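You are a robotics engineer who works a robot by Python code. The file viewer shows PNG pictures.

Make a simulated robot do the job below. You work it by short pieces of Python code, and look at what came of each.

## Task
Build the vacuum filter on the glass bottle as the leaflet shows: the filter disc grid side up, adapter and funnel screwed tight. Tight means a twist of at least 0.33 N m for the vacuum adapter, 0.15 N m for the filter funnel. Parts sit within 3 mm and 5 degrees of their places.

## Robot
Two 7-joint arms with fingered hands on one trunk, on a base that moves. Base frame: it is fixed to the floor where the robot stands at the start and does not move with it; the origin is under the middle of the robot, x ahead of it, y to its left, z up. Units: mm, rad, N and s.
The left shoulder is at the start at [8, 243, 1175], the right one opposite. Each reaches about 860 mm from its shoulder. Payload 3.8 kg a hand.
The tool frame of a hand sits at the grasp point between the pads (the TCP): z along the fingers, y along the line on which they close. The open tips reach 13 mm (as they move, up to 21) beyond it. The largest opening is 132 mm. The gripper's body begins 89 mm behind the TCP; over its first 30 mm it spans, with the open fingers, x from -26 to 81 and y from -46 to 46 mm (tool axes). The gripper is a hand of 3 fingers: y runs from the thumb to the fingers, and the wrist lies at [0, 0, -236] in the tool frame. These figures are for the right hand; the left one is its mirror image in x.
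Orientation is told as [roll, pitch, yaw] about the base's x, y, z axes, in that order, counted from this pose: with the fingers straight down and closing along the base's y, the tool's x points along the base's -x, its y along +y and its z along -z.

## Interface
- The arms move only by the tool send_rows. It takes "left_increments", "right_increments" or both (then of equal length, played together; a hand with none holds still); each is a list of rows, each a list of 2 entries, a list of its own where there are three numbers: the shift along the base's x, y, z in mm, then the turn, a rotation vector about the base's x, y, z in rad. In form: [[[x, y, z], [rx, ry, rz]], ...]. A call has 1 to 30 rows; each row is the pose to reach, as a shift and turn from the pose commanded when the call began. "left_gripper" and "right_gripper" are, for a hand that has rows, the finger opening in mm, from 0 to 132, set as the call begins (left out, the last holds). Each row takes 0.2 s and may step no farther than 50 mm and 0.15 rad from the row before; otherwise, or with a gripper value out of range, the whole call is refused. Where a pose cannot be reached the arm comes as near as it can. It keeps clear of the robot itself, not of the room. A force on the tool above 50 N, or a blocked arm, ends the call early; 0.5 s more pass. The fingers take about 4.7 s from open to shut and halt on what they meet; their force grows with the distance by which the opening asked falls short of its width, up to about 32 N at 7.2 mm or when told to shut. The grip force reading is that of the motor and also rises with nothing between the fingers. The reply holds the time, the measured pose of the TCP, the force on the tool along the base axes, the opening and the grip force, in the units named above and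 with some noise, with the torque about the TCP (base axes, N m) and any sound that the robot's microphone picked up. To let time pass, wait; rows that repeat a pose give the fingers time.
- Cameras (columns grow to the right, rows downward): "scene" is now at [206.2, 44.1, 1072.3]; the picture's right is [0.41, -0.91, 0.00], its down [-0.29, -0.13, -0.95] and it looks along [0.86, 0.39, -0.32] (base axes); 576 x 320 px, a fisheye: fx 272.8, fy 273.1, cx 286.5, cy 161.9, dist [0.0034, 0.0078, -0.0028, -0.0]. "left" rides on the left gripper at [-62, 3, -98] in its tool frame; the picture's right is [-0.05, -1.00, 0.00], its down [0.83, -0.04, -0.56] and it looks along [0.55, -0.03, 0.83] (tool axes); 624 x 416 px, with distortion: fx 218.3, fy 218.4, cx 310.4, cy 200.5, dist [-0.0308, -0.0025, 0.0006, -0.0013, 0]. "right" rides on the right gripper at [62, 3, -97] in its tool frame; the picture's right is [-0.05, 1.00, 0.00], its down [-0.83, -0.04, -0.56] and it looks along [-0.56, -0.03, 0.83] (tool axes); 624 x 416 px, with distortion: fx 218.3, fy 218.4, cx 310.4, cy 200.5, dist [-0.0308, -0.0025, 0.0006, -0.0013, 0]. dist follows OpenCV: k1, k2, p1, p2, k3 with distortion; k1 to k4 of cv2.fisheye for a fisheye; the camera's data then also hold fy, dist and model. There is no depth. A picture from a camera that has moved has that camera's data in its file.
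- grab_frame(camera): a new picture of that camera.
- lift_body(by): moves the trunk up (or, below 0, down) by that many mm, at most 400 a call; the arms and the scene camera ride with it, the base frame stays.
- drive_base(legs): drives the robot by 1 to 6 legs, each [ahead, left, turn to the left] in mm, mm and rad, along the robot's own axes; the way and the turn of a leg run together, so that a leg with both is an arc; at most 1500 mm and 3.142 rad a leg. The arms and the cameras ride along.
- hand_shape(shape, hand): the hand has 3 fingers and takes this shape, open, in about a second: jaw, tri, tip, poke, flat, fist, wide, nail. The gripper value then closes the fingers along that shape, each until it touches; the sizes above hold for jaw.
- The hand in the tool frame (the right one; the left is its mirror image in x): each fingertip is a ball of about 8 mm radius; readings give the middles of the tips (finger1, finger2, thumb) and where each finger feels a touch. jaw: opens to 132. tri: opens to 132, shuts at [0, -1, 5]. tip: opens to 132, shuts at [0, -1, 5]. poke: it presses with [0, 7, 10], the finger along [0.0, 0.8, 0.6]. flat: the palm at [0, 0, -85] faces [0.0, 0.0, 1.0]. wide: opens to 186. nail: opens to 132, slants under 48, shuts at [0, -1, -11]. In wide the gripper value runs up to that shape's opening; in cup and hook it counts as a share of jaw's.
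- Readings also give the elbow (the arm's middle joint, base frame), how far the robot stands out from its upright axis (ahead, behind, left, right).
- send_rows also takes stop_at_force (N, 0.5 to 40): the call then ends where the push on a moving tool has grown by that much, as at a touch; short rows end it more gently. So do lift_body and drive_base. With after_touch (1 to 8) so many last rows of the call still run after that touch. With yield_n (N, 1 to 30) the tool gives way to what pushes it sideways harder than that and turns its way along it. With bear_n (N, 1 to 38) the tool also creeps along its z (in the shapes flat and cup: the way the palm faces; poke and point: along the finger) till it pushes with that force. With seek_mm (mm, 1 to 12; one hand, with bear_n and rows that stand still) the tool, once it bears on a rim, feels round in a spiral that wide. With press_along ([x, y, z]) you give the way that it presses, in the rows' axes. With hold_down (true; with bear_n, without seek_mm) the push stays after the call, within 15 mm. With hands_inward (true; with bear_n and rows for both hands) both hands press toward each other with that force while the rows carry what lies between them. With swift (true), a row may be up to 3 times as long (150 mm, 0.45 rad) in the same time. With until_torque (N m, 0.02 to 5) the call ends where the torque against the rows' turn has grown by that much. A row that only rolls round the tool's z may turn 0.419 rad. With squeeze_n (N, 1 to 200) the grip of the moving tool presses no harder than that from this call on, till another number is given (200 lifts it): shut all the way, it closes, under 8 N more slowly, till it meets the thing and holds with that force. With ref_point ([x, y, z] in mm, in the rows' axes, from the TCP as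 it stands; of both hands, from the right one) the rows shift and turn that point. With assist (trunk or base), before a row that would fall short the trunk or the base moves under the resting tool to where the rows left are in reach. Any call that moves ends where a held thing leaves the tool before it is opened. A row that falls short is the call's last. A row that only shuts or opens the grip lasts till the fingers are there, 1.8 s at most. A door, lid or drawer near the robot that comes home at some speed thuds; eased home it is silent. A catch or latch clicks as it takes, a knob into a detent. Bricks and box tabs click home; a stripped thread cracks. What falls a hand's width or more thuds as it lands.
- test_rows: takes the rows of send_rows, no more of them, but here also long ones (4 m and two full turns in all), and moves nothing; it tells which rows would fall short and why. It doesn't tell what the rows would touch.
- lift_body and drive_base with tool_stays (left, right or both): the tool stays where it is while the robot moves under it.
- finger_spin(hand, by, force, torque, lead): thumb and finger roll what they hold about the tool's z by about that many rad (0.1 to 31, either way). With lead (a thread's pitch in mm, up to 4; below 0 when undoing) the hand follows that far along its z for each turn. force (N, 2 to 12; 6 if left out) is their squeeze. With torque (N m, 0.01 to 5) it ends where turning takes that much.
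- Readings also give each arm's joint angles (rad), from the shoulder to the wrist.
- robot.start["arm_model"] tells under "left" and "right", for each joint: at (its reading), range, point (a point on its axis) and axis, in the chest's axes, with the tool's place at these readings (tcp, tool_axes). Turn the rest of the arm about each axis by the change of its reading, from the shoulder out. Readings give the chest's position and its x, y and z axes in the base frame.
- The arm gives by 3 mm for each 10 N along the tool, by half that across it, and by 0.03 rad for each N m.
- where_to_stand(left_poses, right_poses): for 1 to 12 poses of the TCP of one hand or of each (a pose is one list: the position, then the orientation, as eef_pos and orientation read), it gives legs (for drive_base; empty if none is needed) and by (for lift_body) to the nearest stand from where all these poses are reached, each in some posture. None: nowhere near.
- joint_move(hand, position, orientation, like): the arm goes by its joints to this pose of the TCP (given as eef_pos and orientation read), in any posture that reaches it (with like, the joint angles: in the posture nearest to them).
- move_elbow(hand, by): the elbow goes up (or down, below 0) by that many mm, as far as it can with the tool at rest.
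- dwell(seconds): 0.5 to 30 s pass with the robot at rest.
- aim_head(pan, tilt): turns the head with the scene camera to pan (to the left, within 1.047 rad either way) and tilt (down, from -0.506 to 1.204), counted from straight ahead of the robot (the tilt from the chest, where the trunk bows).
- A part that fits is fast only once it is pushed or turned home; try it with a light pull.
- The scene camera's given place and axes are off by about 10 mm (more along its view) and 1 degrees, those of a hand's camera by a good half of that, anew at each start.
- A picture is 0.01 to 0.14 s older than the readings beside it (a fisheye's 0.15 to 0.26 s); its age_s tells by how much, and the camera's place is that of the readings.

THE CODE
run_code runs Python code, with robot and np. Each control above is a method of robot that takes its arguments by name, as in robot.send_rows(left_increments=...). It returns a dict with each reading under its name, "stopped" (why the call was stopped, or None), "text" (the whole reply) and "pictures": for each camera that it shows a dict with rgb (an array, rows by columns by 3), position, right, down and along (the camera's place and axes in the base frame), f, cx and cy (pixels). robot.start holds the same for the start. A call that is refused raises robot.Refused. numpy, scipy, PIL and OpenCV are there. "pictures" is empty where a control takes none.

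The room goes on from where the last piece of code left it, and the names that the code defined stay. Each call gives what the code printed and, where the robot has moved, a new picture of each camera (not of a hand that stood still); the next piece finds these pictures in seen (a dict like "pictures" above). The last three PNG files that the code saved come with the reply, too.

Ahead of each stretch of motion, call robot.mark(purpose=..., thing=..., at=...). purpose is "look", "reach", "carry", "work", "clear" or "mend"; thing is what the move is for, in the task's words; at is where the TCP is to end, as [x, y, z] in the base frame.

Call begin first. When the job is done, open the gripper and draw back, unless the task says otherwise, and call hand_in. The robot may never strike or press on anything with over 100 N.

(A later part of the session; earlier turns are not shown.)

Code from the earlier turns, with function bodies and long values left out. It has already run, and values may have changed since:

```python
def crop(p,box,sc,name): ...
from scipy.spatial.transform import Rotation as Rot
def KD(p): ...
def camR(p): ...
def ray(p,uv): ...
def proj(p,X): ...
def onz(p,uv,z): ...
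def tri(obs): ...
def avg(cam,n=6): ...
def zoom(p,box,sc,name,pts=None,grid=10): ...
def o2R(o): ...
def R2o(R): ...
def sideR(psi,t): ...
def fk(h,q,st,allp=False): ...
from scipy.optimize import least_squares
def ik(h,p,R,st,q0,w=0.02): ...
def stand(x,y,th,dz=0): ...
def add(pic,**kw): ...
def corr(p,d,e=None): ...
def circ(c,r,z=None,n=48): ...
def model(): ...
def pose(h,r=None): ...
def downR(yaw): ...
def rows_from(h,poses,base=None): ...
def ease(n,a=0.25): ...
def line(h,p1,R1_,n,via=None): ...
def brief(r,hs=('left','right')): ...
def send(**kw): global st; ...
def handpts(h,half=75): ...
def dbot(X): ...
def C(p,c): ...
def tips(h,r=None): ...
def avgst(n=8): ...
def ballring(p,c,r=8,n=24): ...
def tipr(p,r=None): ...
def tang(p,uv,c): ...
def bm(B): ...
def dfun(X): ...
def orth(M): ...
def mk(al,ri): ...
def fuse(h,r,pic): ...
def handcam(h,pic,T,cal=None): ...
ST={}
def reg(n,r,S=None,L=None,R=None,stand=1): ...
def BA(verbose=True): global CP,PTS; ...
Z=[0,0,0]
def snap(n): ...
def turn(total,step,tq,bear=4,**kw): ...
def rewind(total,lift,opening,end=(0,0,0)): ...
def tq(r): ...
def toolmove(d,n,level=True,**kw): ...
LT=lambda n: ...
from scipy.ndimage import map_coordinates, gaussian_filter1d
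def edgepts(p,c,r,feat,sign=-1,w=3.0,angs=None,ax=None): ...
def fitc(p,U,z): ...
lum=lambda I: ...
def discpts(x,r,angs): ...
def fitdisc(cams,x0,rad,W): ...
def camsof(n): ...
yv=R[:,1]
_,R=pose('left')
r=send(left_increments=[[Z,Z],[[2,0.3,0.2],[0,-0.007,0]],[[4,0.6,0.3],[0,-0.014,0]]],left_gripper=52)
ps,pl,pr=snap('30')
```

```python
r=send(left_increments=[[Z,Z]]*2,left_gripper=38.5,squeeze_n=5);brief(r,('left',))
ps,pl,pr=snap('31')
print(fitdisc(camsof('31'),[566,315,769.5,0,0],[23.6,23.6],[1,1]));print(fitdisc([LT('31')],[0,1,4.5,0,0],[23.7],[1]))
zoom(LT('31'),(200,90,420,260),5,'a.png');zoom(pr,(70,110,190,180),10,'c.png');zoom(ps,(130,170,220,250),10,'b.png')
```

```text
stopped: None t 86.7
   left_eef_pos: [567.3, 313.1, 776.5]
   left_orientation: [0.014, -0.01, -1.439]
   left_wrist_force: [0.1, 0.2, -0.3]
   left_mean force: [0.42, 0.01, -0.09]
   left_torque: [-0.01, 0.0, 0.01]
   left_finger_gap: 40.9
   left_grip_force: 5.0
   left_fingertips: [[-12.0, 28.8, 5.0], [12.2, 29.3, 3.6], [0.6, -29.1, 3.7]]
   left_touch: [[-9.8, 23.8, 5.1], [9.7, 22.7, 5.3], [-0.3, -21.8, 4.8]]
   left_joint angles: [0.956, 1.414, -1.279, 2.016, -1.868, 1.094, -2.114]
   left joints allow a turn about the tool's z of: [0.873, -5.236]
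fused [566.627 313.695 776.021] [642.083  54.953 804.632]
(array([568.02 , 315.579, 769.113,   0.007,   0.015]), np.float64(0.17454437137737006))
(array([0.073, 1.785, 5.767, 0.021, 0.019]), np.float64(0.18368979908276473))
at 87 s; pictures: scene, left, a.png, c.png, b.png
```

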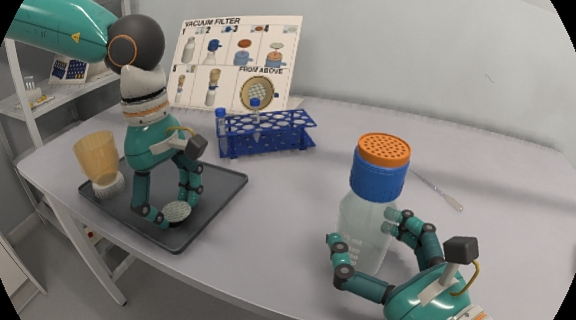

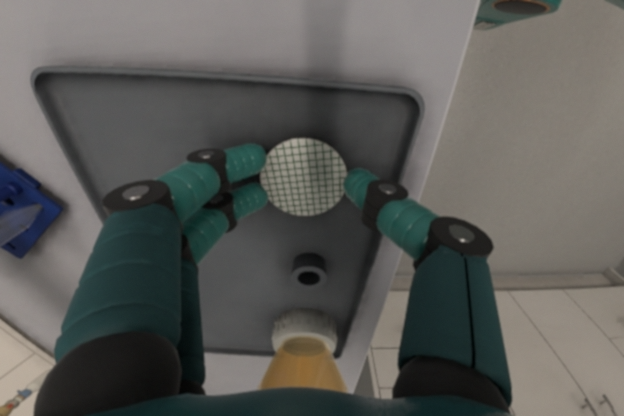

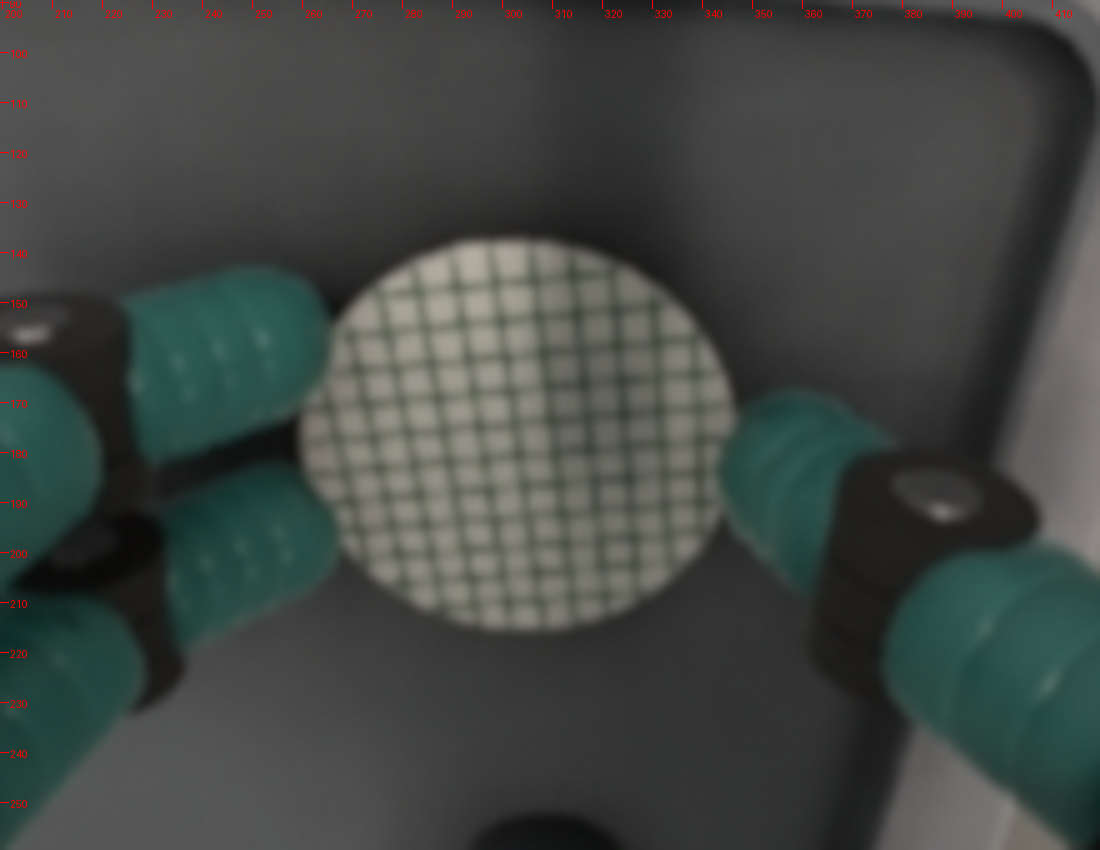

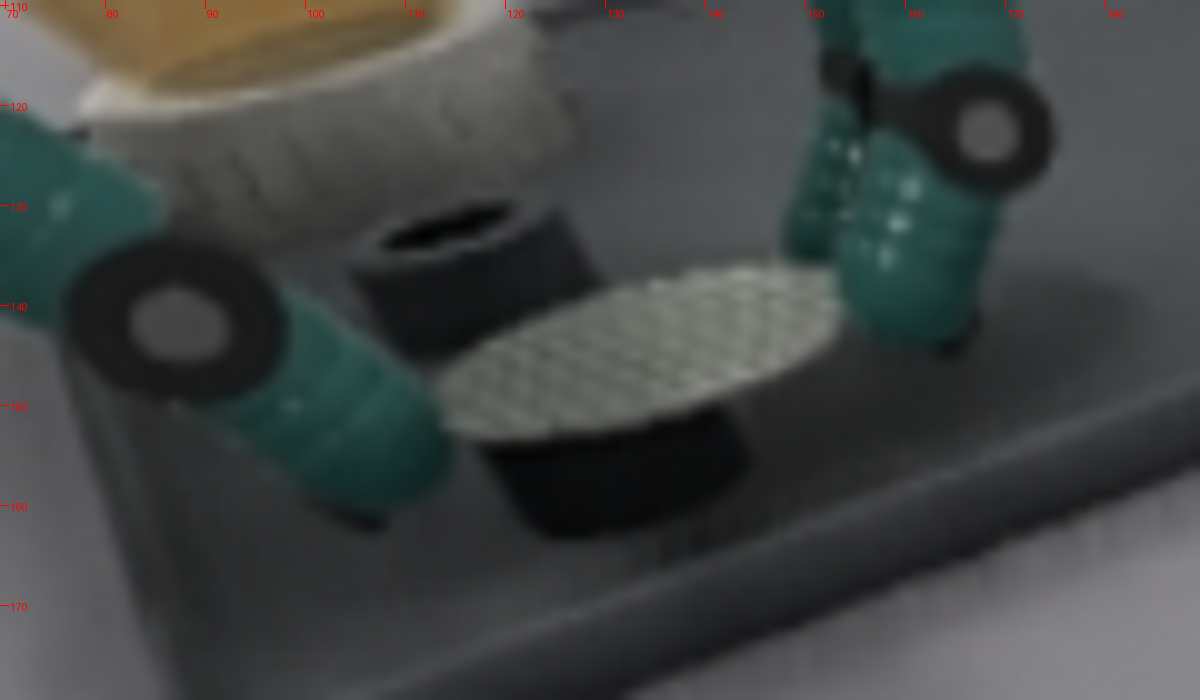

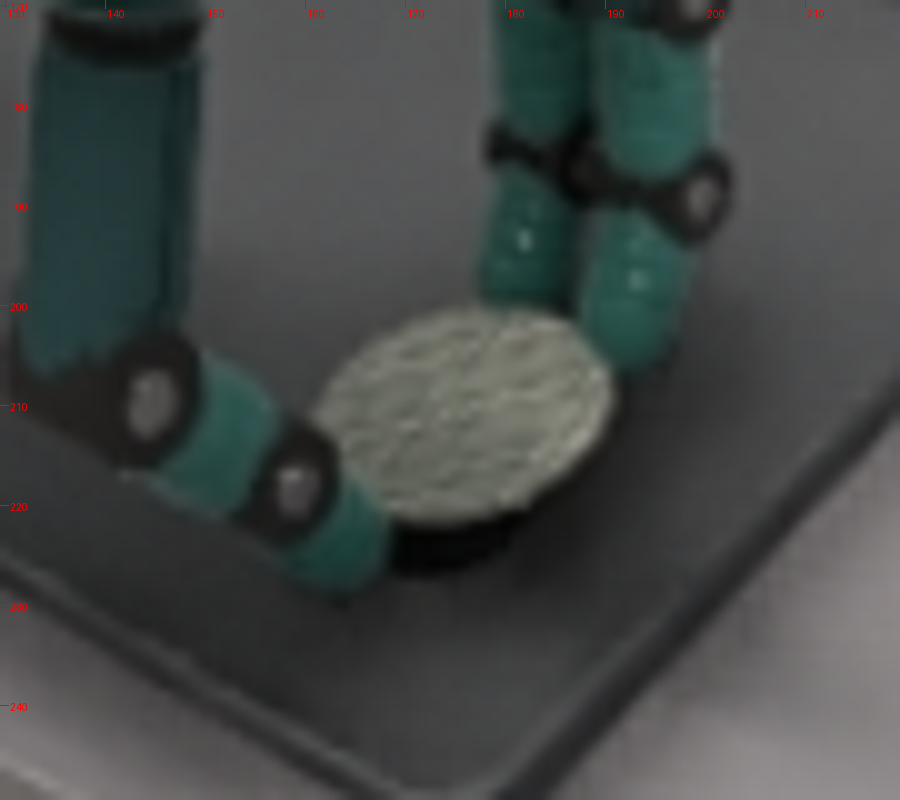

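```python
r=send(left_increments=[[[0,0,z],Z] for z in (1,2,3,4)]);brief(r,('left',))
ps,pl,pr=snap('32')
print(fitdisc(camsof('32'),[568,315,772,0,0],[23.6,23.6],[1,1]));print(fitdisc([LT('32')],[0,1.5,6,0,0],[23.7],[1]))
zoom(LT('32'),(200,90,420,260),5,'a.png');zoom(pr,(70,110,190,180),10,'c.png');zoom(ps,(130,170,220,250),10,'b.png')
```

```text
stopped: None t 87.7
   left_eef_pos: [566.0, 312.9, 779.6]
   left_orientation: [0.016, -0.01, -1.439]
   left_wrist_force: [0.0, -0.1, -0.3]
   left_torque: [0.0, 0.0, 0.0]
   left_finger_gap: 40.8
   left_grip_force: 4.9
   left_fingertips: [[-12.0, 28.8, 5.0], [12.2, 29.3, 3.6], [0.6, -29.1, 3.7]]
   left_touch: [[-9.9, 22.2, 4.8], [8.7, 23.0, 5.5], [0.7, -22.2, 5.9]]
   left_joint angles: [0.96, 1.419, -1.278, 2.023, -1.862, 1.098, -2.114]
   left joints allow a turn about the tool's z of: [0.873, -5.236]
fused [565.665 313.693 778.621] [642.082  54.954 804.632]
(array([566.955, 314.297, 771.739,  -0.013,  -0.013]), np.float64(0.18716332904969138))
(array([ 0.033,  1.453,  6.253, -0.008,  0.001]), np.float64(0.1690073335219257))
at 88 s; pictures: scene, left, a.png, c.png, b.png
```

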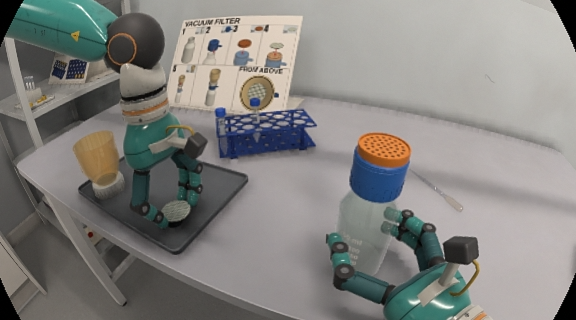

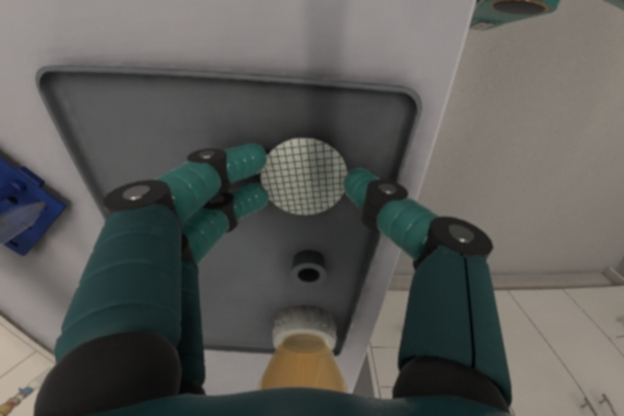

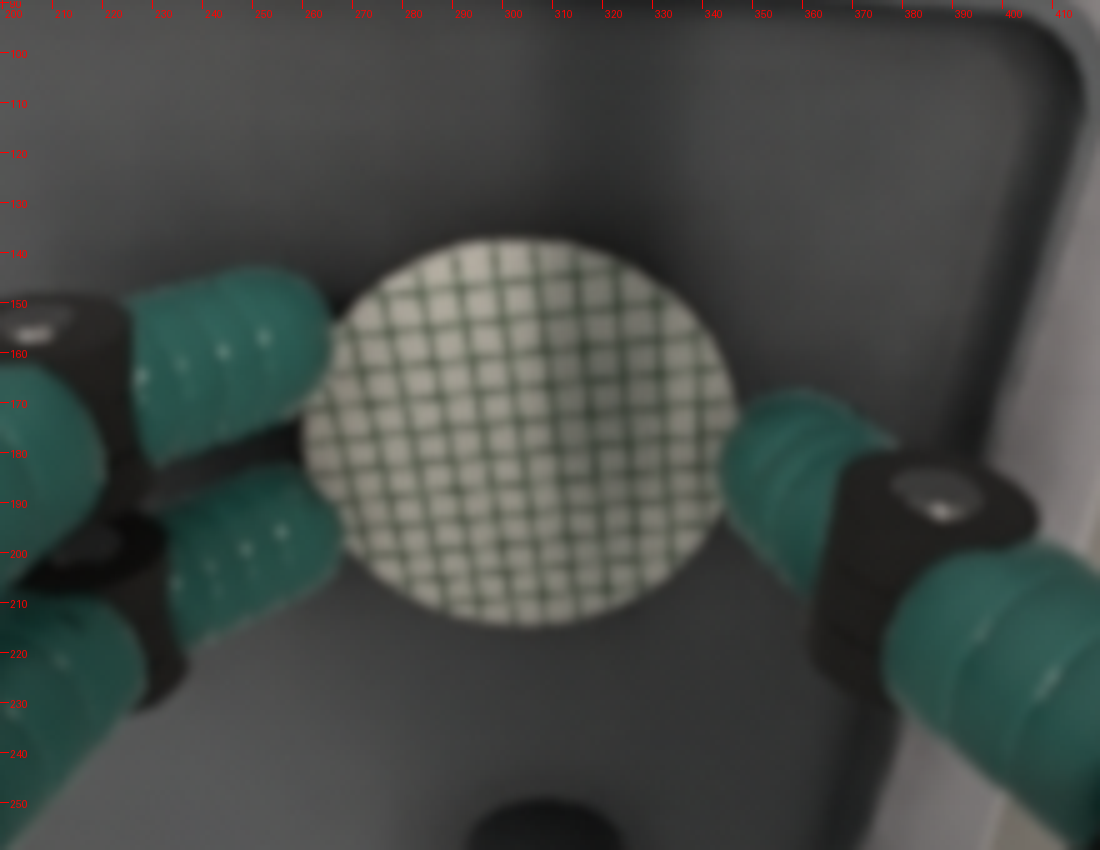

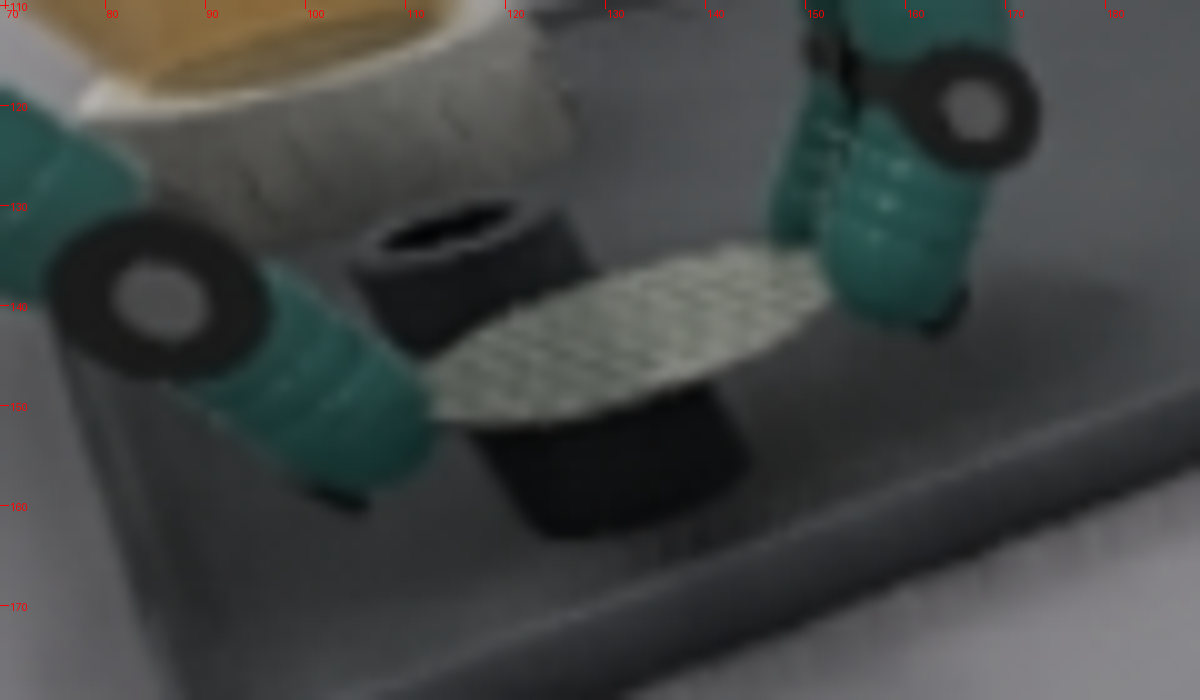

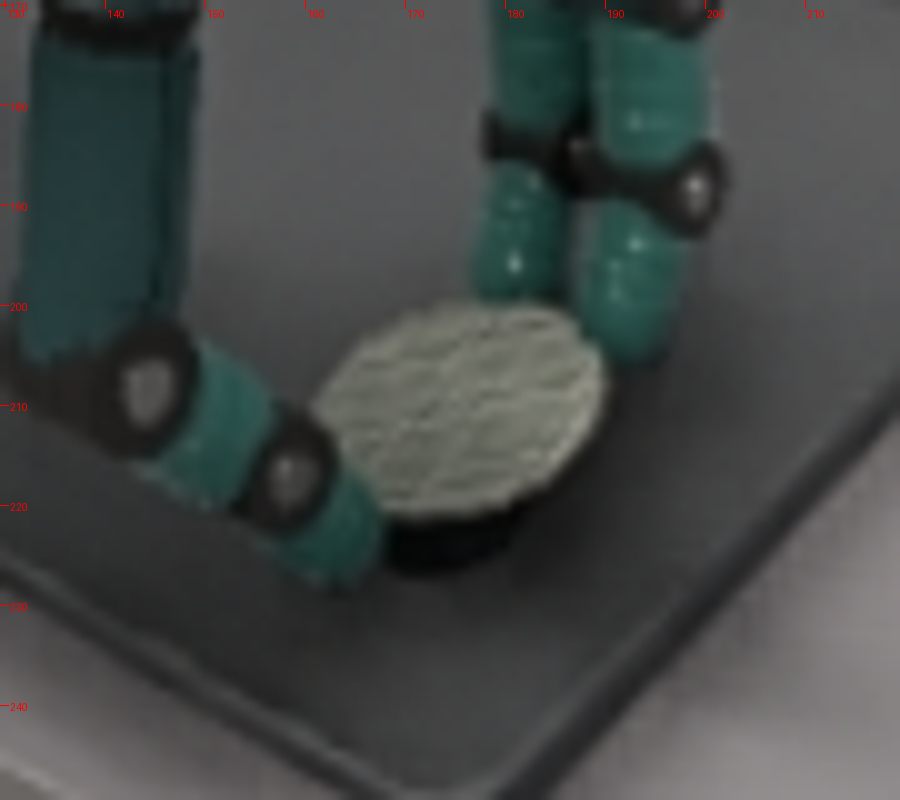

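```python
def track(n0,n1,x0,x1=None):
    p0,p1=LT(n0),LT(n1);g=np.mgrid[-20:20.1:0.5,-20:20.1:0.5].reshape(2,-1).T;g=g[np.hypot(*g.T)<20.5];G=np.c_[g,0*g[:,0]]
    from scipy.ndimage import gaussian_filter
    def F(p):
        I=np.log(p['rgb'].astype(float).mean(2)+1);return I-gaussian_filter(I,3)
    def samp(p,Fi,x):
        u=proj(p,x[:3]+G@Rot.from_rotvec(x[3:]).as_matrix().T);return map_coordinates(Fi,[u[:,1],u[:,0]],order=3)
    x0=np.r_[x0,0][:6];a=samp(p0,F(p0),x0);F1=F(p1)
    f=least_squares(lambda x:samp(p1,F1,x)-a,x0 if x1 is None else x1,x_scale=[1,1,1,.05,.05,.05],diff_step=None)
    cz=lambda x:(x[:3]+np.array([[-9.5,21.5,0],[9.5,21.5,0],[0,-23.5,0]])@Rot.from_rotvec(x[3:]).as_matrix().T)[:,2]
    print(n0,'->',n1,f.x,'edge z',cz(x0),cz(f.x),'res',f.fun.std()/a.std());return f.x
x31=np.array([0.073,1.785,5.767,0.021,0.019,0]);x32=track('31','32',x31)
st=robot.dwell(seconds=1.0);brief(st,('left',))
ps,pl,pr=snap('33')
print(fitdisc([LT('33')],[0,1.5,6,0,0],[23.7],[1]));x33=track('32','33',x32)
zoom(LT('33'),(200,90,420,260),5,'a.png');zoom(pr,(70,110,190,180),10,'c.png')
```

```text
31 -> 32 [ 0.065  1.496  6.384 -0.012  0.003 -0.001] edge z [6.399 6.038 5.274] [6.153 6.095 6.67 ] res 0.3698284238922284
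stopped: None t 88.7
   left_eef_pos: [565.9, 312.8, 779.7]
   left_orientation: [0.014, -0.01, -1.439]
   left_wrist_force: [-0.9, -0.6, -0.1]
   left_mean force: [0.17, -0.03, 0.31]
   left_torque: [0.02, 0.01, 0.03]
   left_finger_gap: 37.4
   left_grip_force: 0.0
   left_fingertips: [[-12.2, 26.0, 5.2], [11.7, 27.1, 4.6], [-0.6, -27.7, 4.6]]
   left_joint angles: [0.96, 1.419, -1.278, 2.023, -1.861, 1.1, -2.114]
fused [565.595 313.636 778.672] [642.083  54.953 804.632]
(array([ 0.813, -1.712,  9.034, -0.513,  0.339]), np.float64(0.5624655791384473))
32 -> 33 [-4.935  0.118 -7.159 -0.598  0.255  0.268] edge z [6.153 6.095 6.67 ] [-15.306 -21.229   4.984] res 0.7724694335073125
at 90 s; pictures: scene, left, a.png, c.png
```

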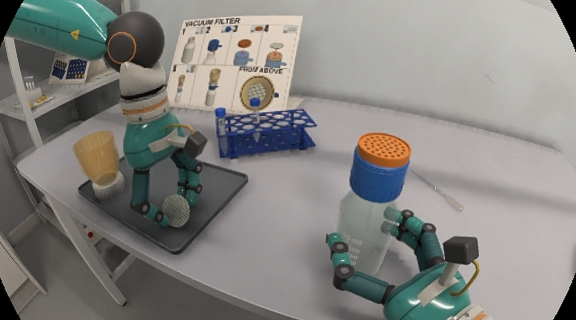

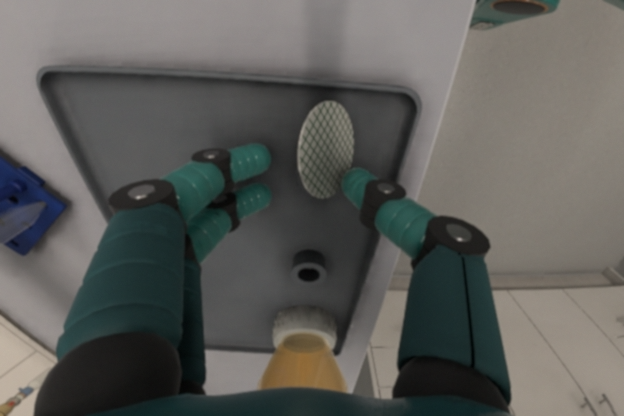

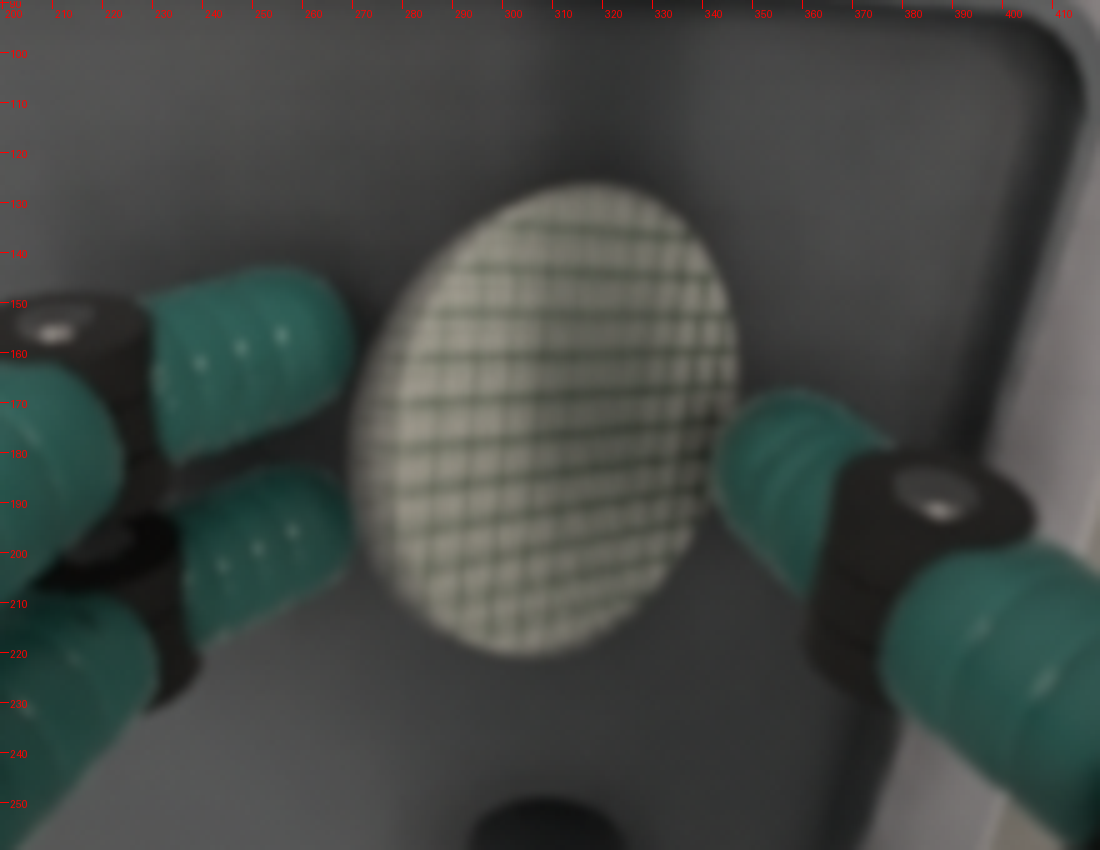

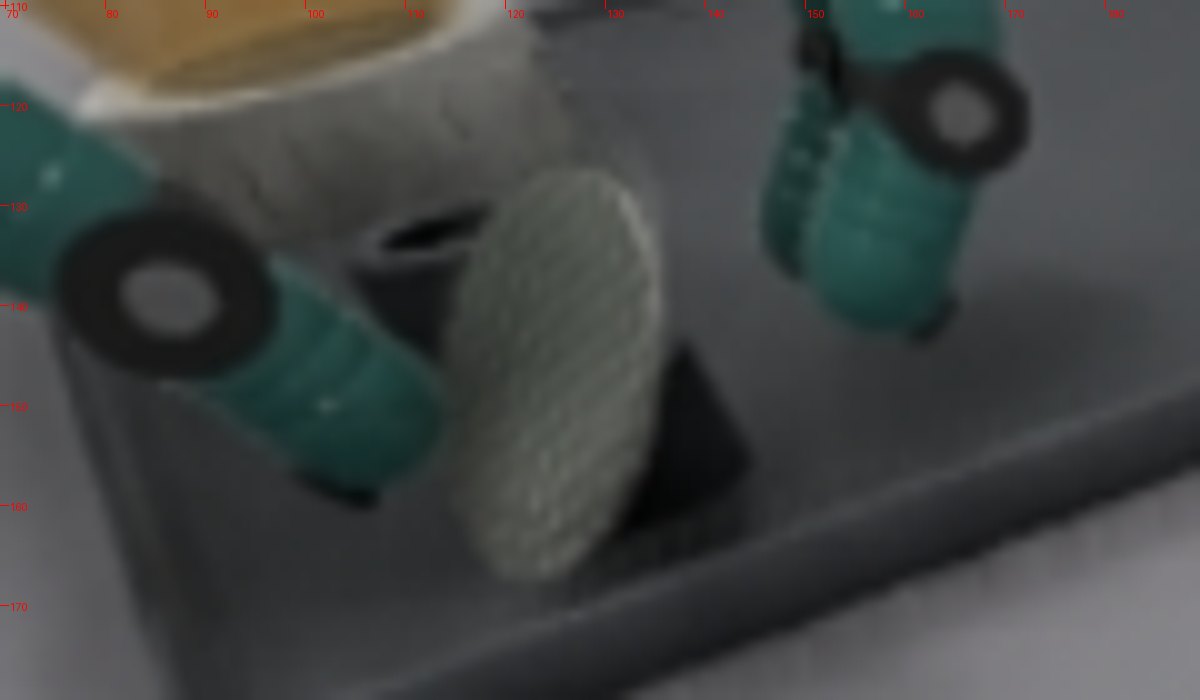

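```python
ps,pl,pr=snap('34')
zoom(LT('34'),(180,40,440,280),4.5,'a.png');zoom(pr,(60,100,200,200),9,'c.png');zoom(ps,(120,160,240,260),9,'b.png')
```

```text
fused [565.561 313.634 778.671] [642.083  54.953 804.632]
at 90 s; pictures: a.png, c.png, b.png
```

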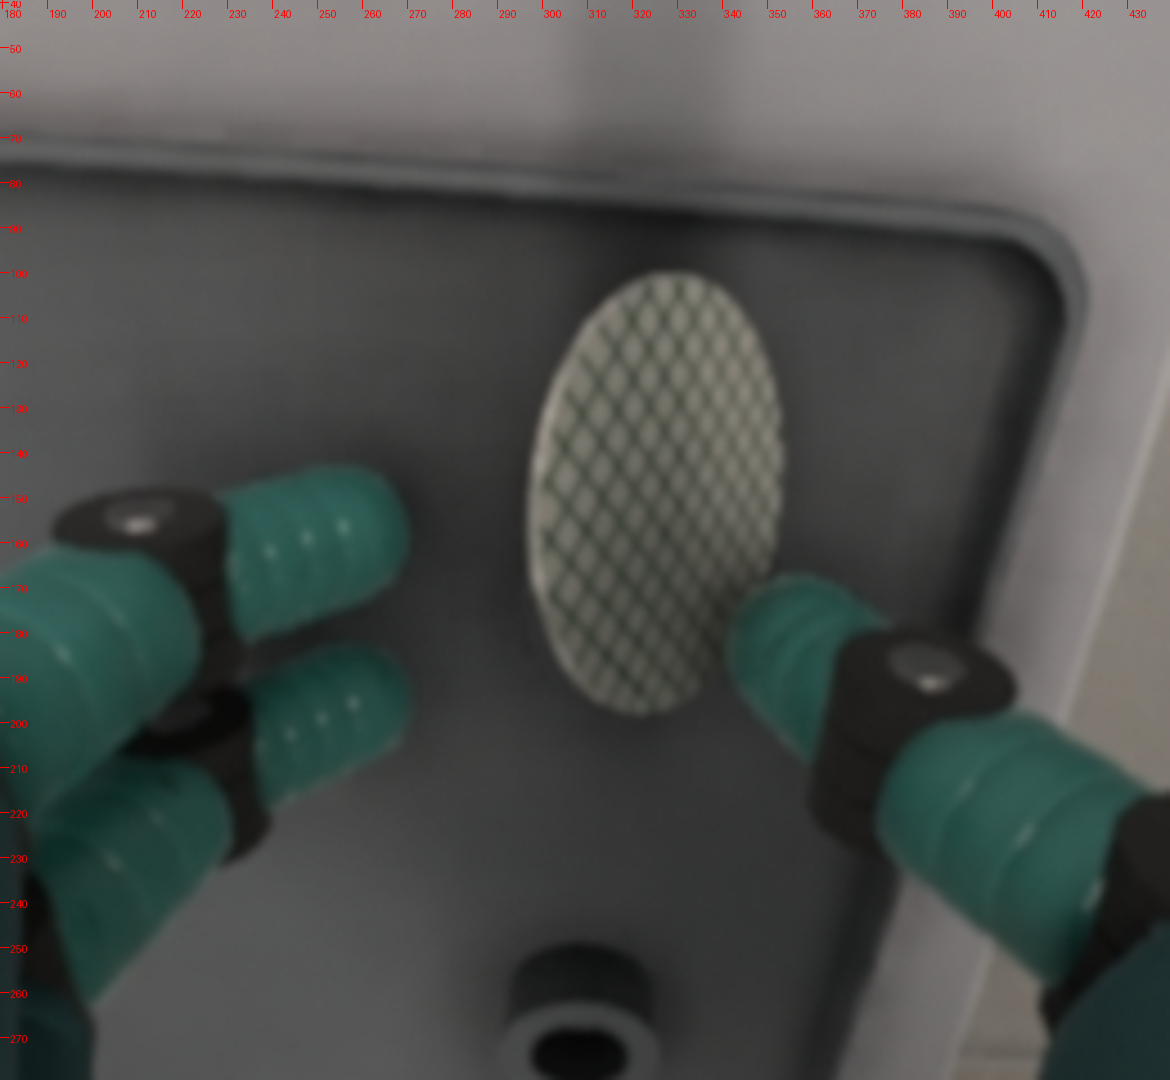

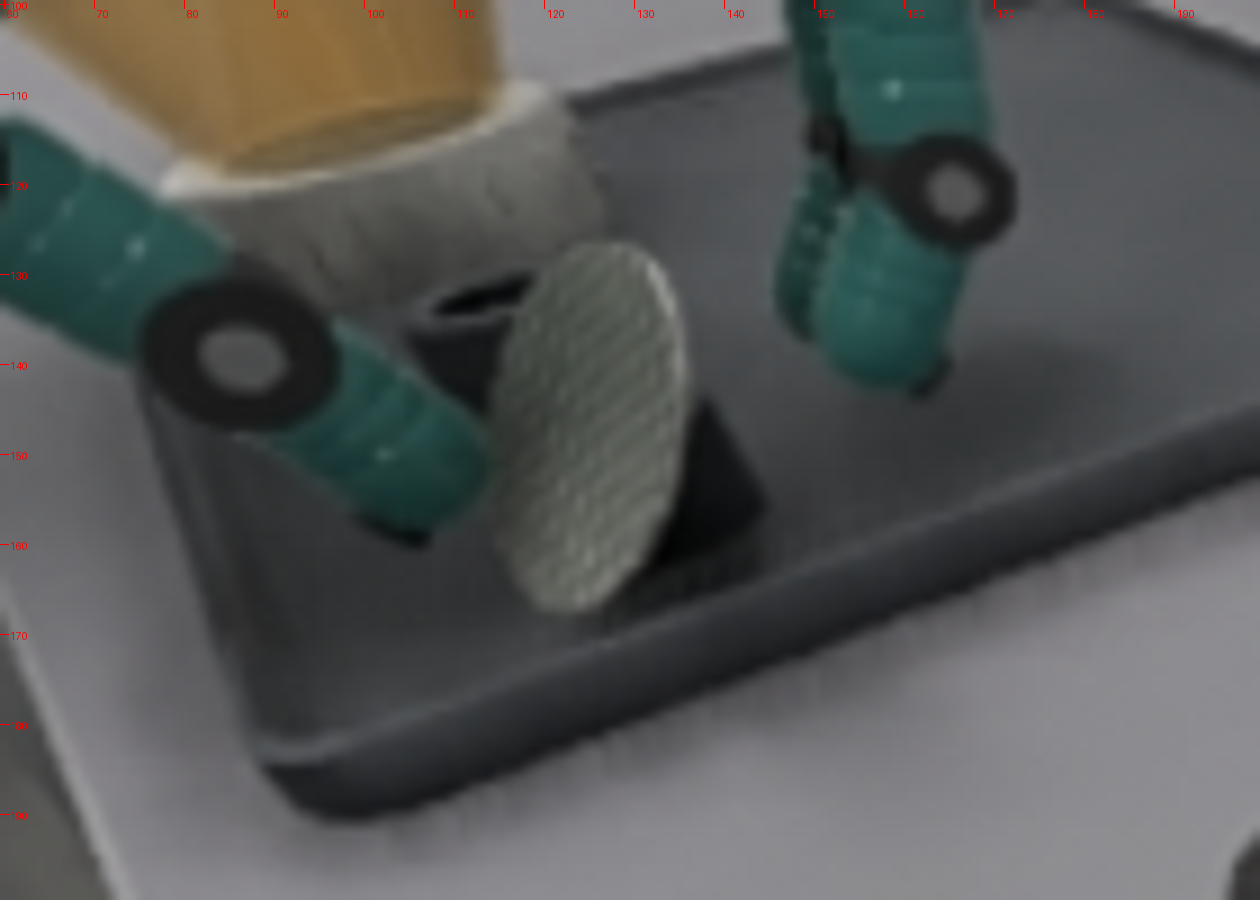

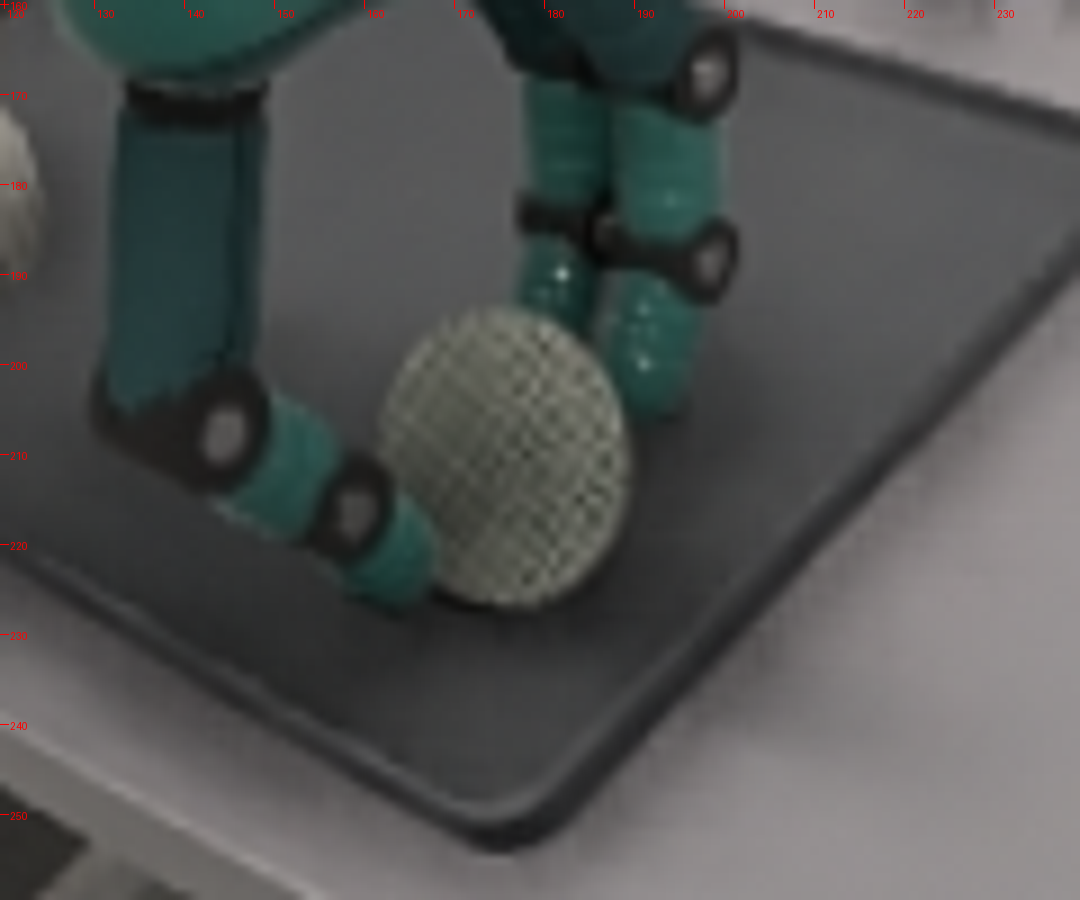

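```python
t0=np.array([565.6,313.65,778.67]);R_=ST['34']['left'][1]
# tie left camera to scene/right frame using state 32 disc pose
tt=np.array([566.955,314.297,771.739])-R_@np.array([0.033,1.453,6.253])
plw=handcam('left',ST['34']['pics']['L'],(tt,R_));cs=camsof('34')
E_=[(plw,[(329,99.5),(353.5,140),(322,198),(296.5,155),(308,115),(303,183),(346,112)]),(cs[0],[(175,193.5),(189.8,211),(176.5,227.3),(161.5,208)]),(cs[1],[(127,126.3),(136,141),(123,167.3),(114,150)])]
ang=np.linspace(0,2*np.pi,720)
def ff(x): return np.concatenate([np.min(np.linalg.norm(proj(p,discpts(x,23.6,ang))[None]-np.array(U)[:,None],axis=2),1) for p,U in E_])
f=least_squares(ff,[558,305,771,0.2,-0.85],x_scale=[1,1,1,.05,.05],diff_step=1e-4);print(f.x,f.fun.round(1))
x,e=fitdisc([plw]+cs,f.x,[23.7,23.6,23.6],[1,1,1]);print(x,e)
n=Rot.from_rotvec([x[3],x[4],0]).as_matrix()[:,2];P=discpts(x,23.5,ang)
print('normal',n,np.degrees(np.arccos(n[2])),'low',P[P[:,2].argmin()],'high',P[P[:,2].argmax()])
th=tt+R_@np.array([0,-27.7,4.5]);print('thumb',th,'dist from plane',(th-x[:3])@n,np.min(np.linalg.norm(P-th,axis=1)))
XD=x
STD=np.array([563.9,313.0,768.2])
M=np.vstack([P[::15],circ(STD,14,768.2),circ(STD,14,754)])
zoom(plw,(180,40,440,280),4.5,'a.png',M);zoom(cs[1],(60,100,200,200),9,'c.png',M);zoom(camsof('32')[1],(60,100,200,200),9,'b.png',M[48:])
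```

```text
[557.929 293.517 778.424   0.351  -0.885] [0.6 1.3 2.4 0.8 0.8 1.  0.3 5.8 1.9 3.7 4.  1.2 2.3 1.1 1.6]
[557.435 294.467 775.281   0.337  -0.856] 0.7527151718271179
normal [-0.74  -0.292  0.606] 52.70857437091648 low [544.154 289.333 756.585] high [570.678 299.696 793.977]
thumb [538.04  310.41  773.084] dist from plane 8.375330752119801 8.379726655855817
at 90 s; pictures: a.png, c.png, b.png
```

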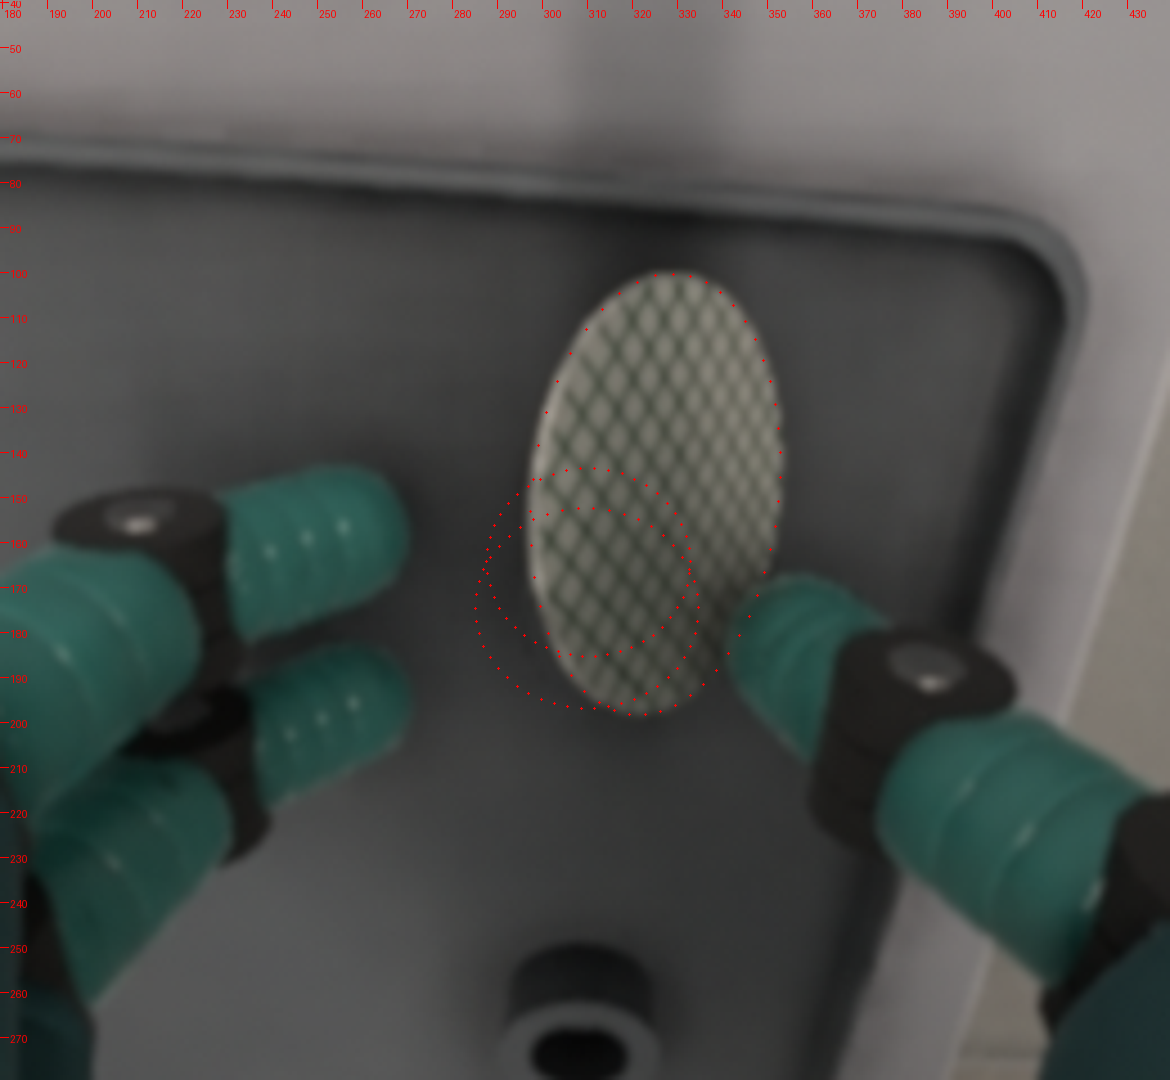

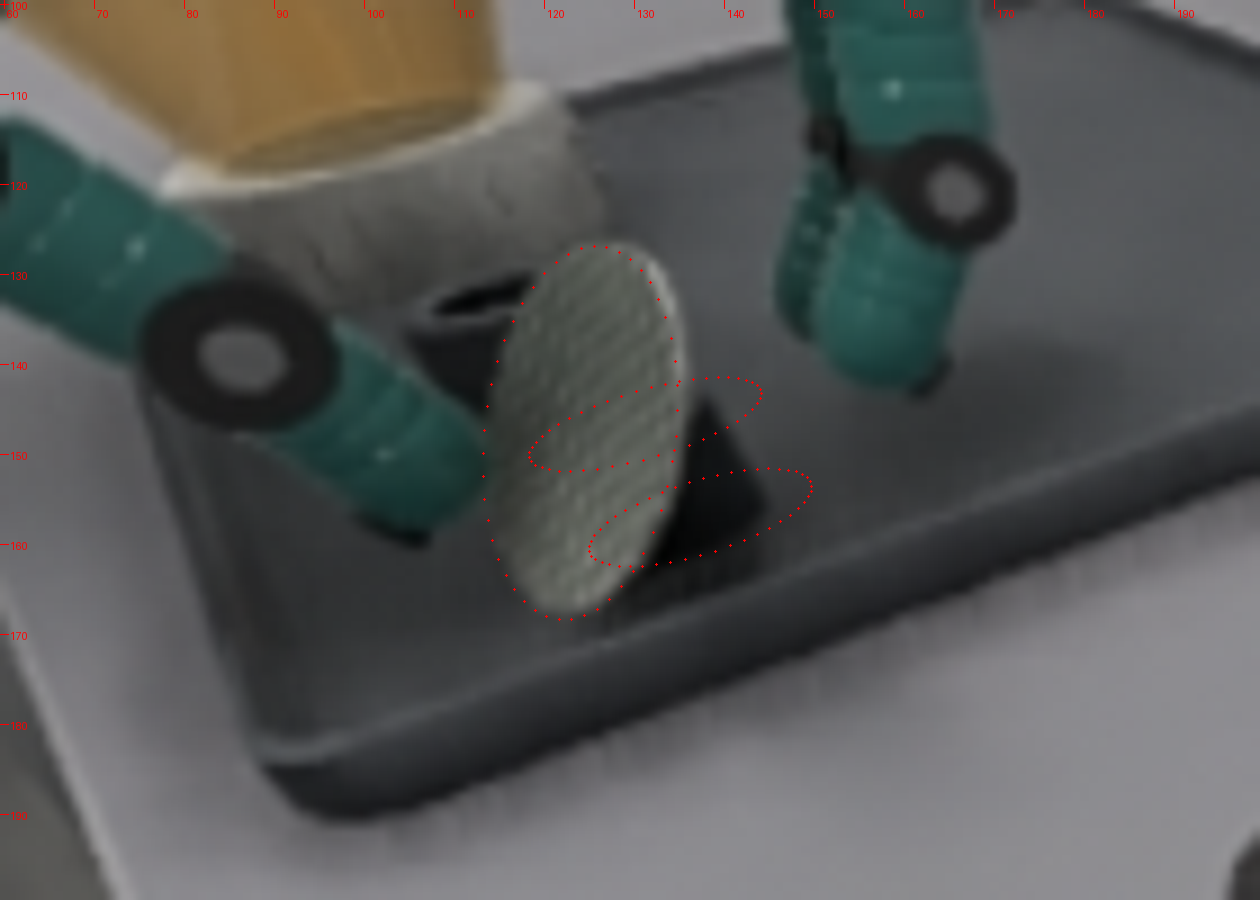

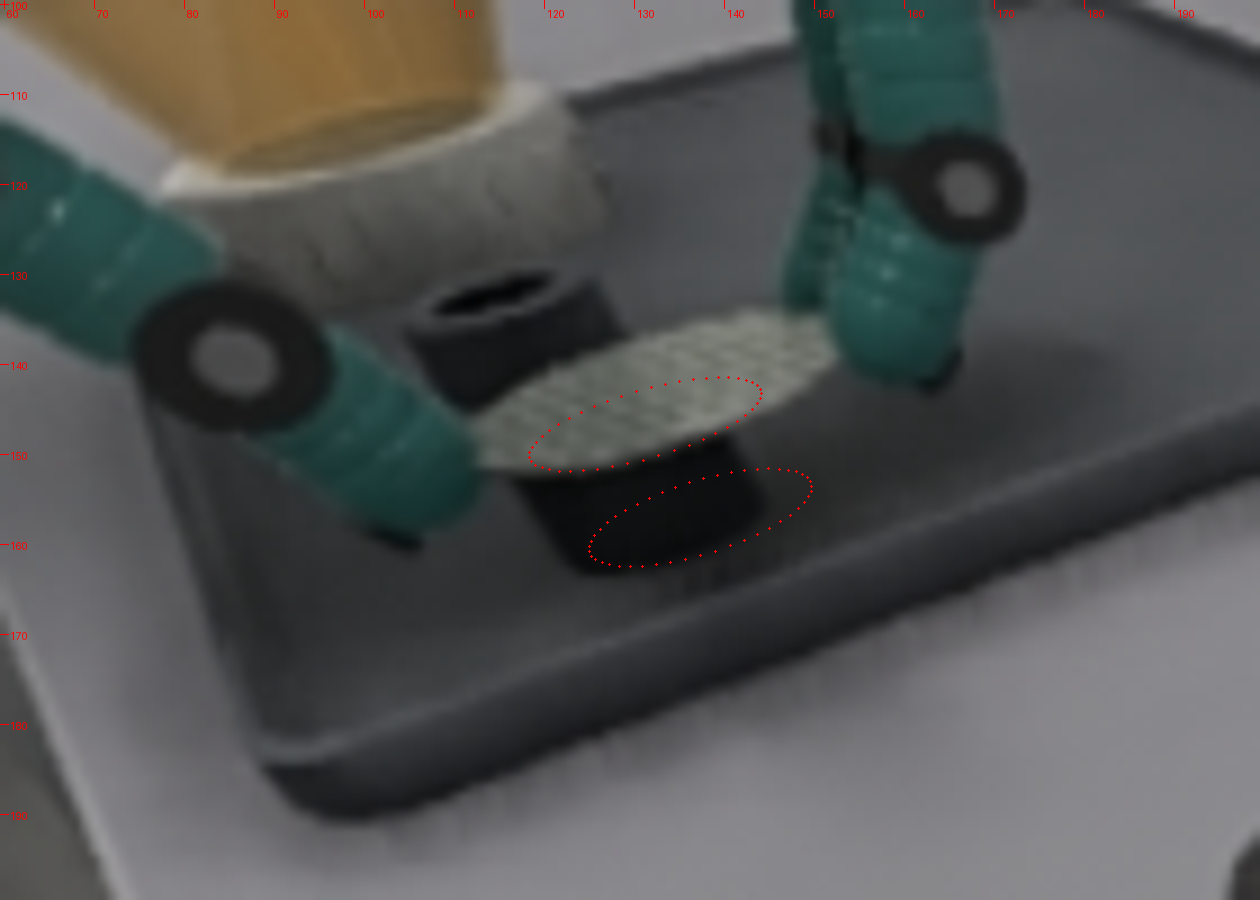

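```python
def enh(p,lo,hi):
    q=dict(p);q['rgb']=np.clip((p['rgb'].astype(float)-lo)/(hi-lo)*255,0,255).astype(np.uint8);return q
STD=np.array([559.5,310.0,768.1]);M=np.vstack([circ(STD,12.5),circ(STD,12.5,754)])
zoom(enh(plw,25,75),(250,80,400,230),7,'a.png',M);zoom(enh(camsof('32')[0],0,110),(150,195,205,240),16,'b.png',M);zoom(enh(cs[1],0,130),(100,115,165,175),14,'c.png',M)
import shutil;print(shutil.which('gcc'),shutil.which('cc'))
```

```text
None None
at 90 s; pictures: a.png, b.png, c.png
```

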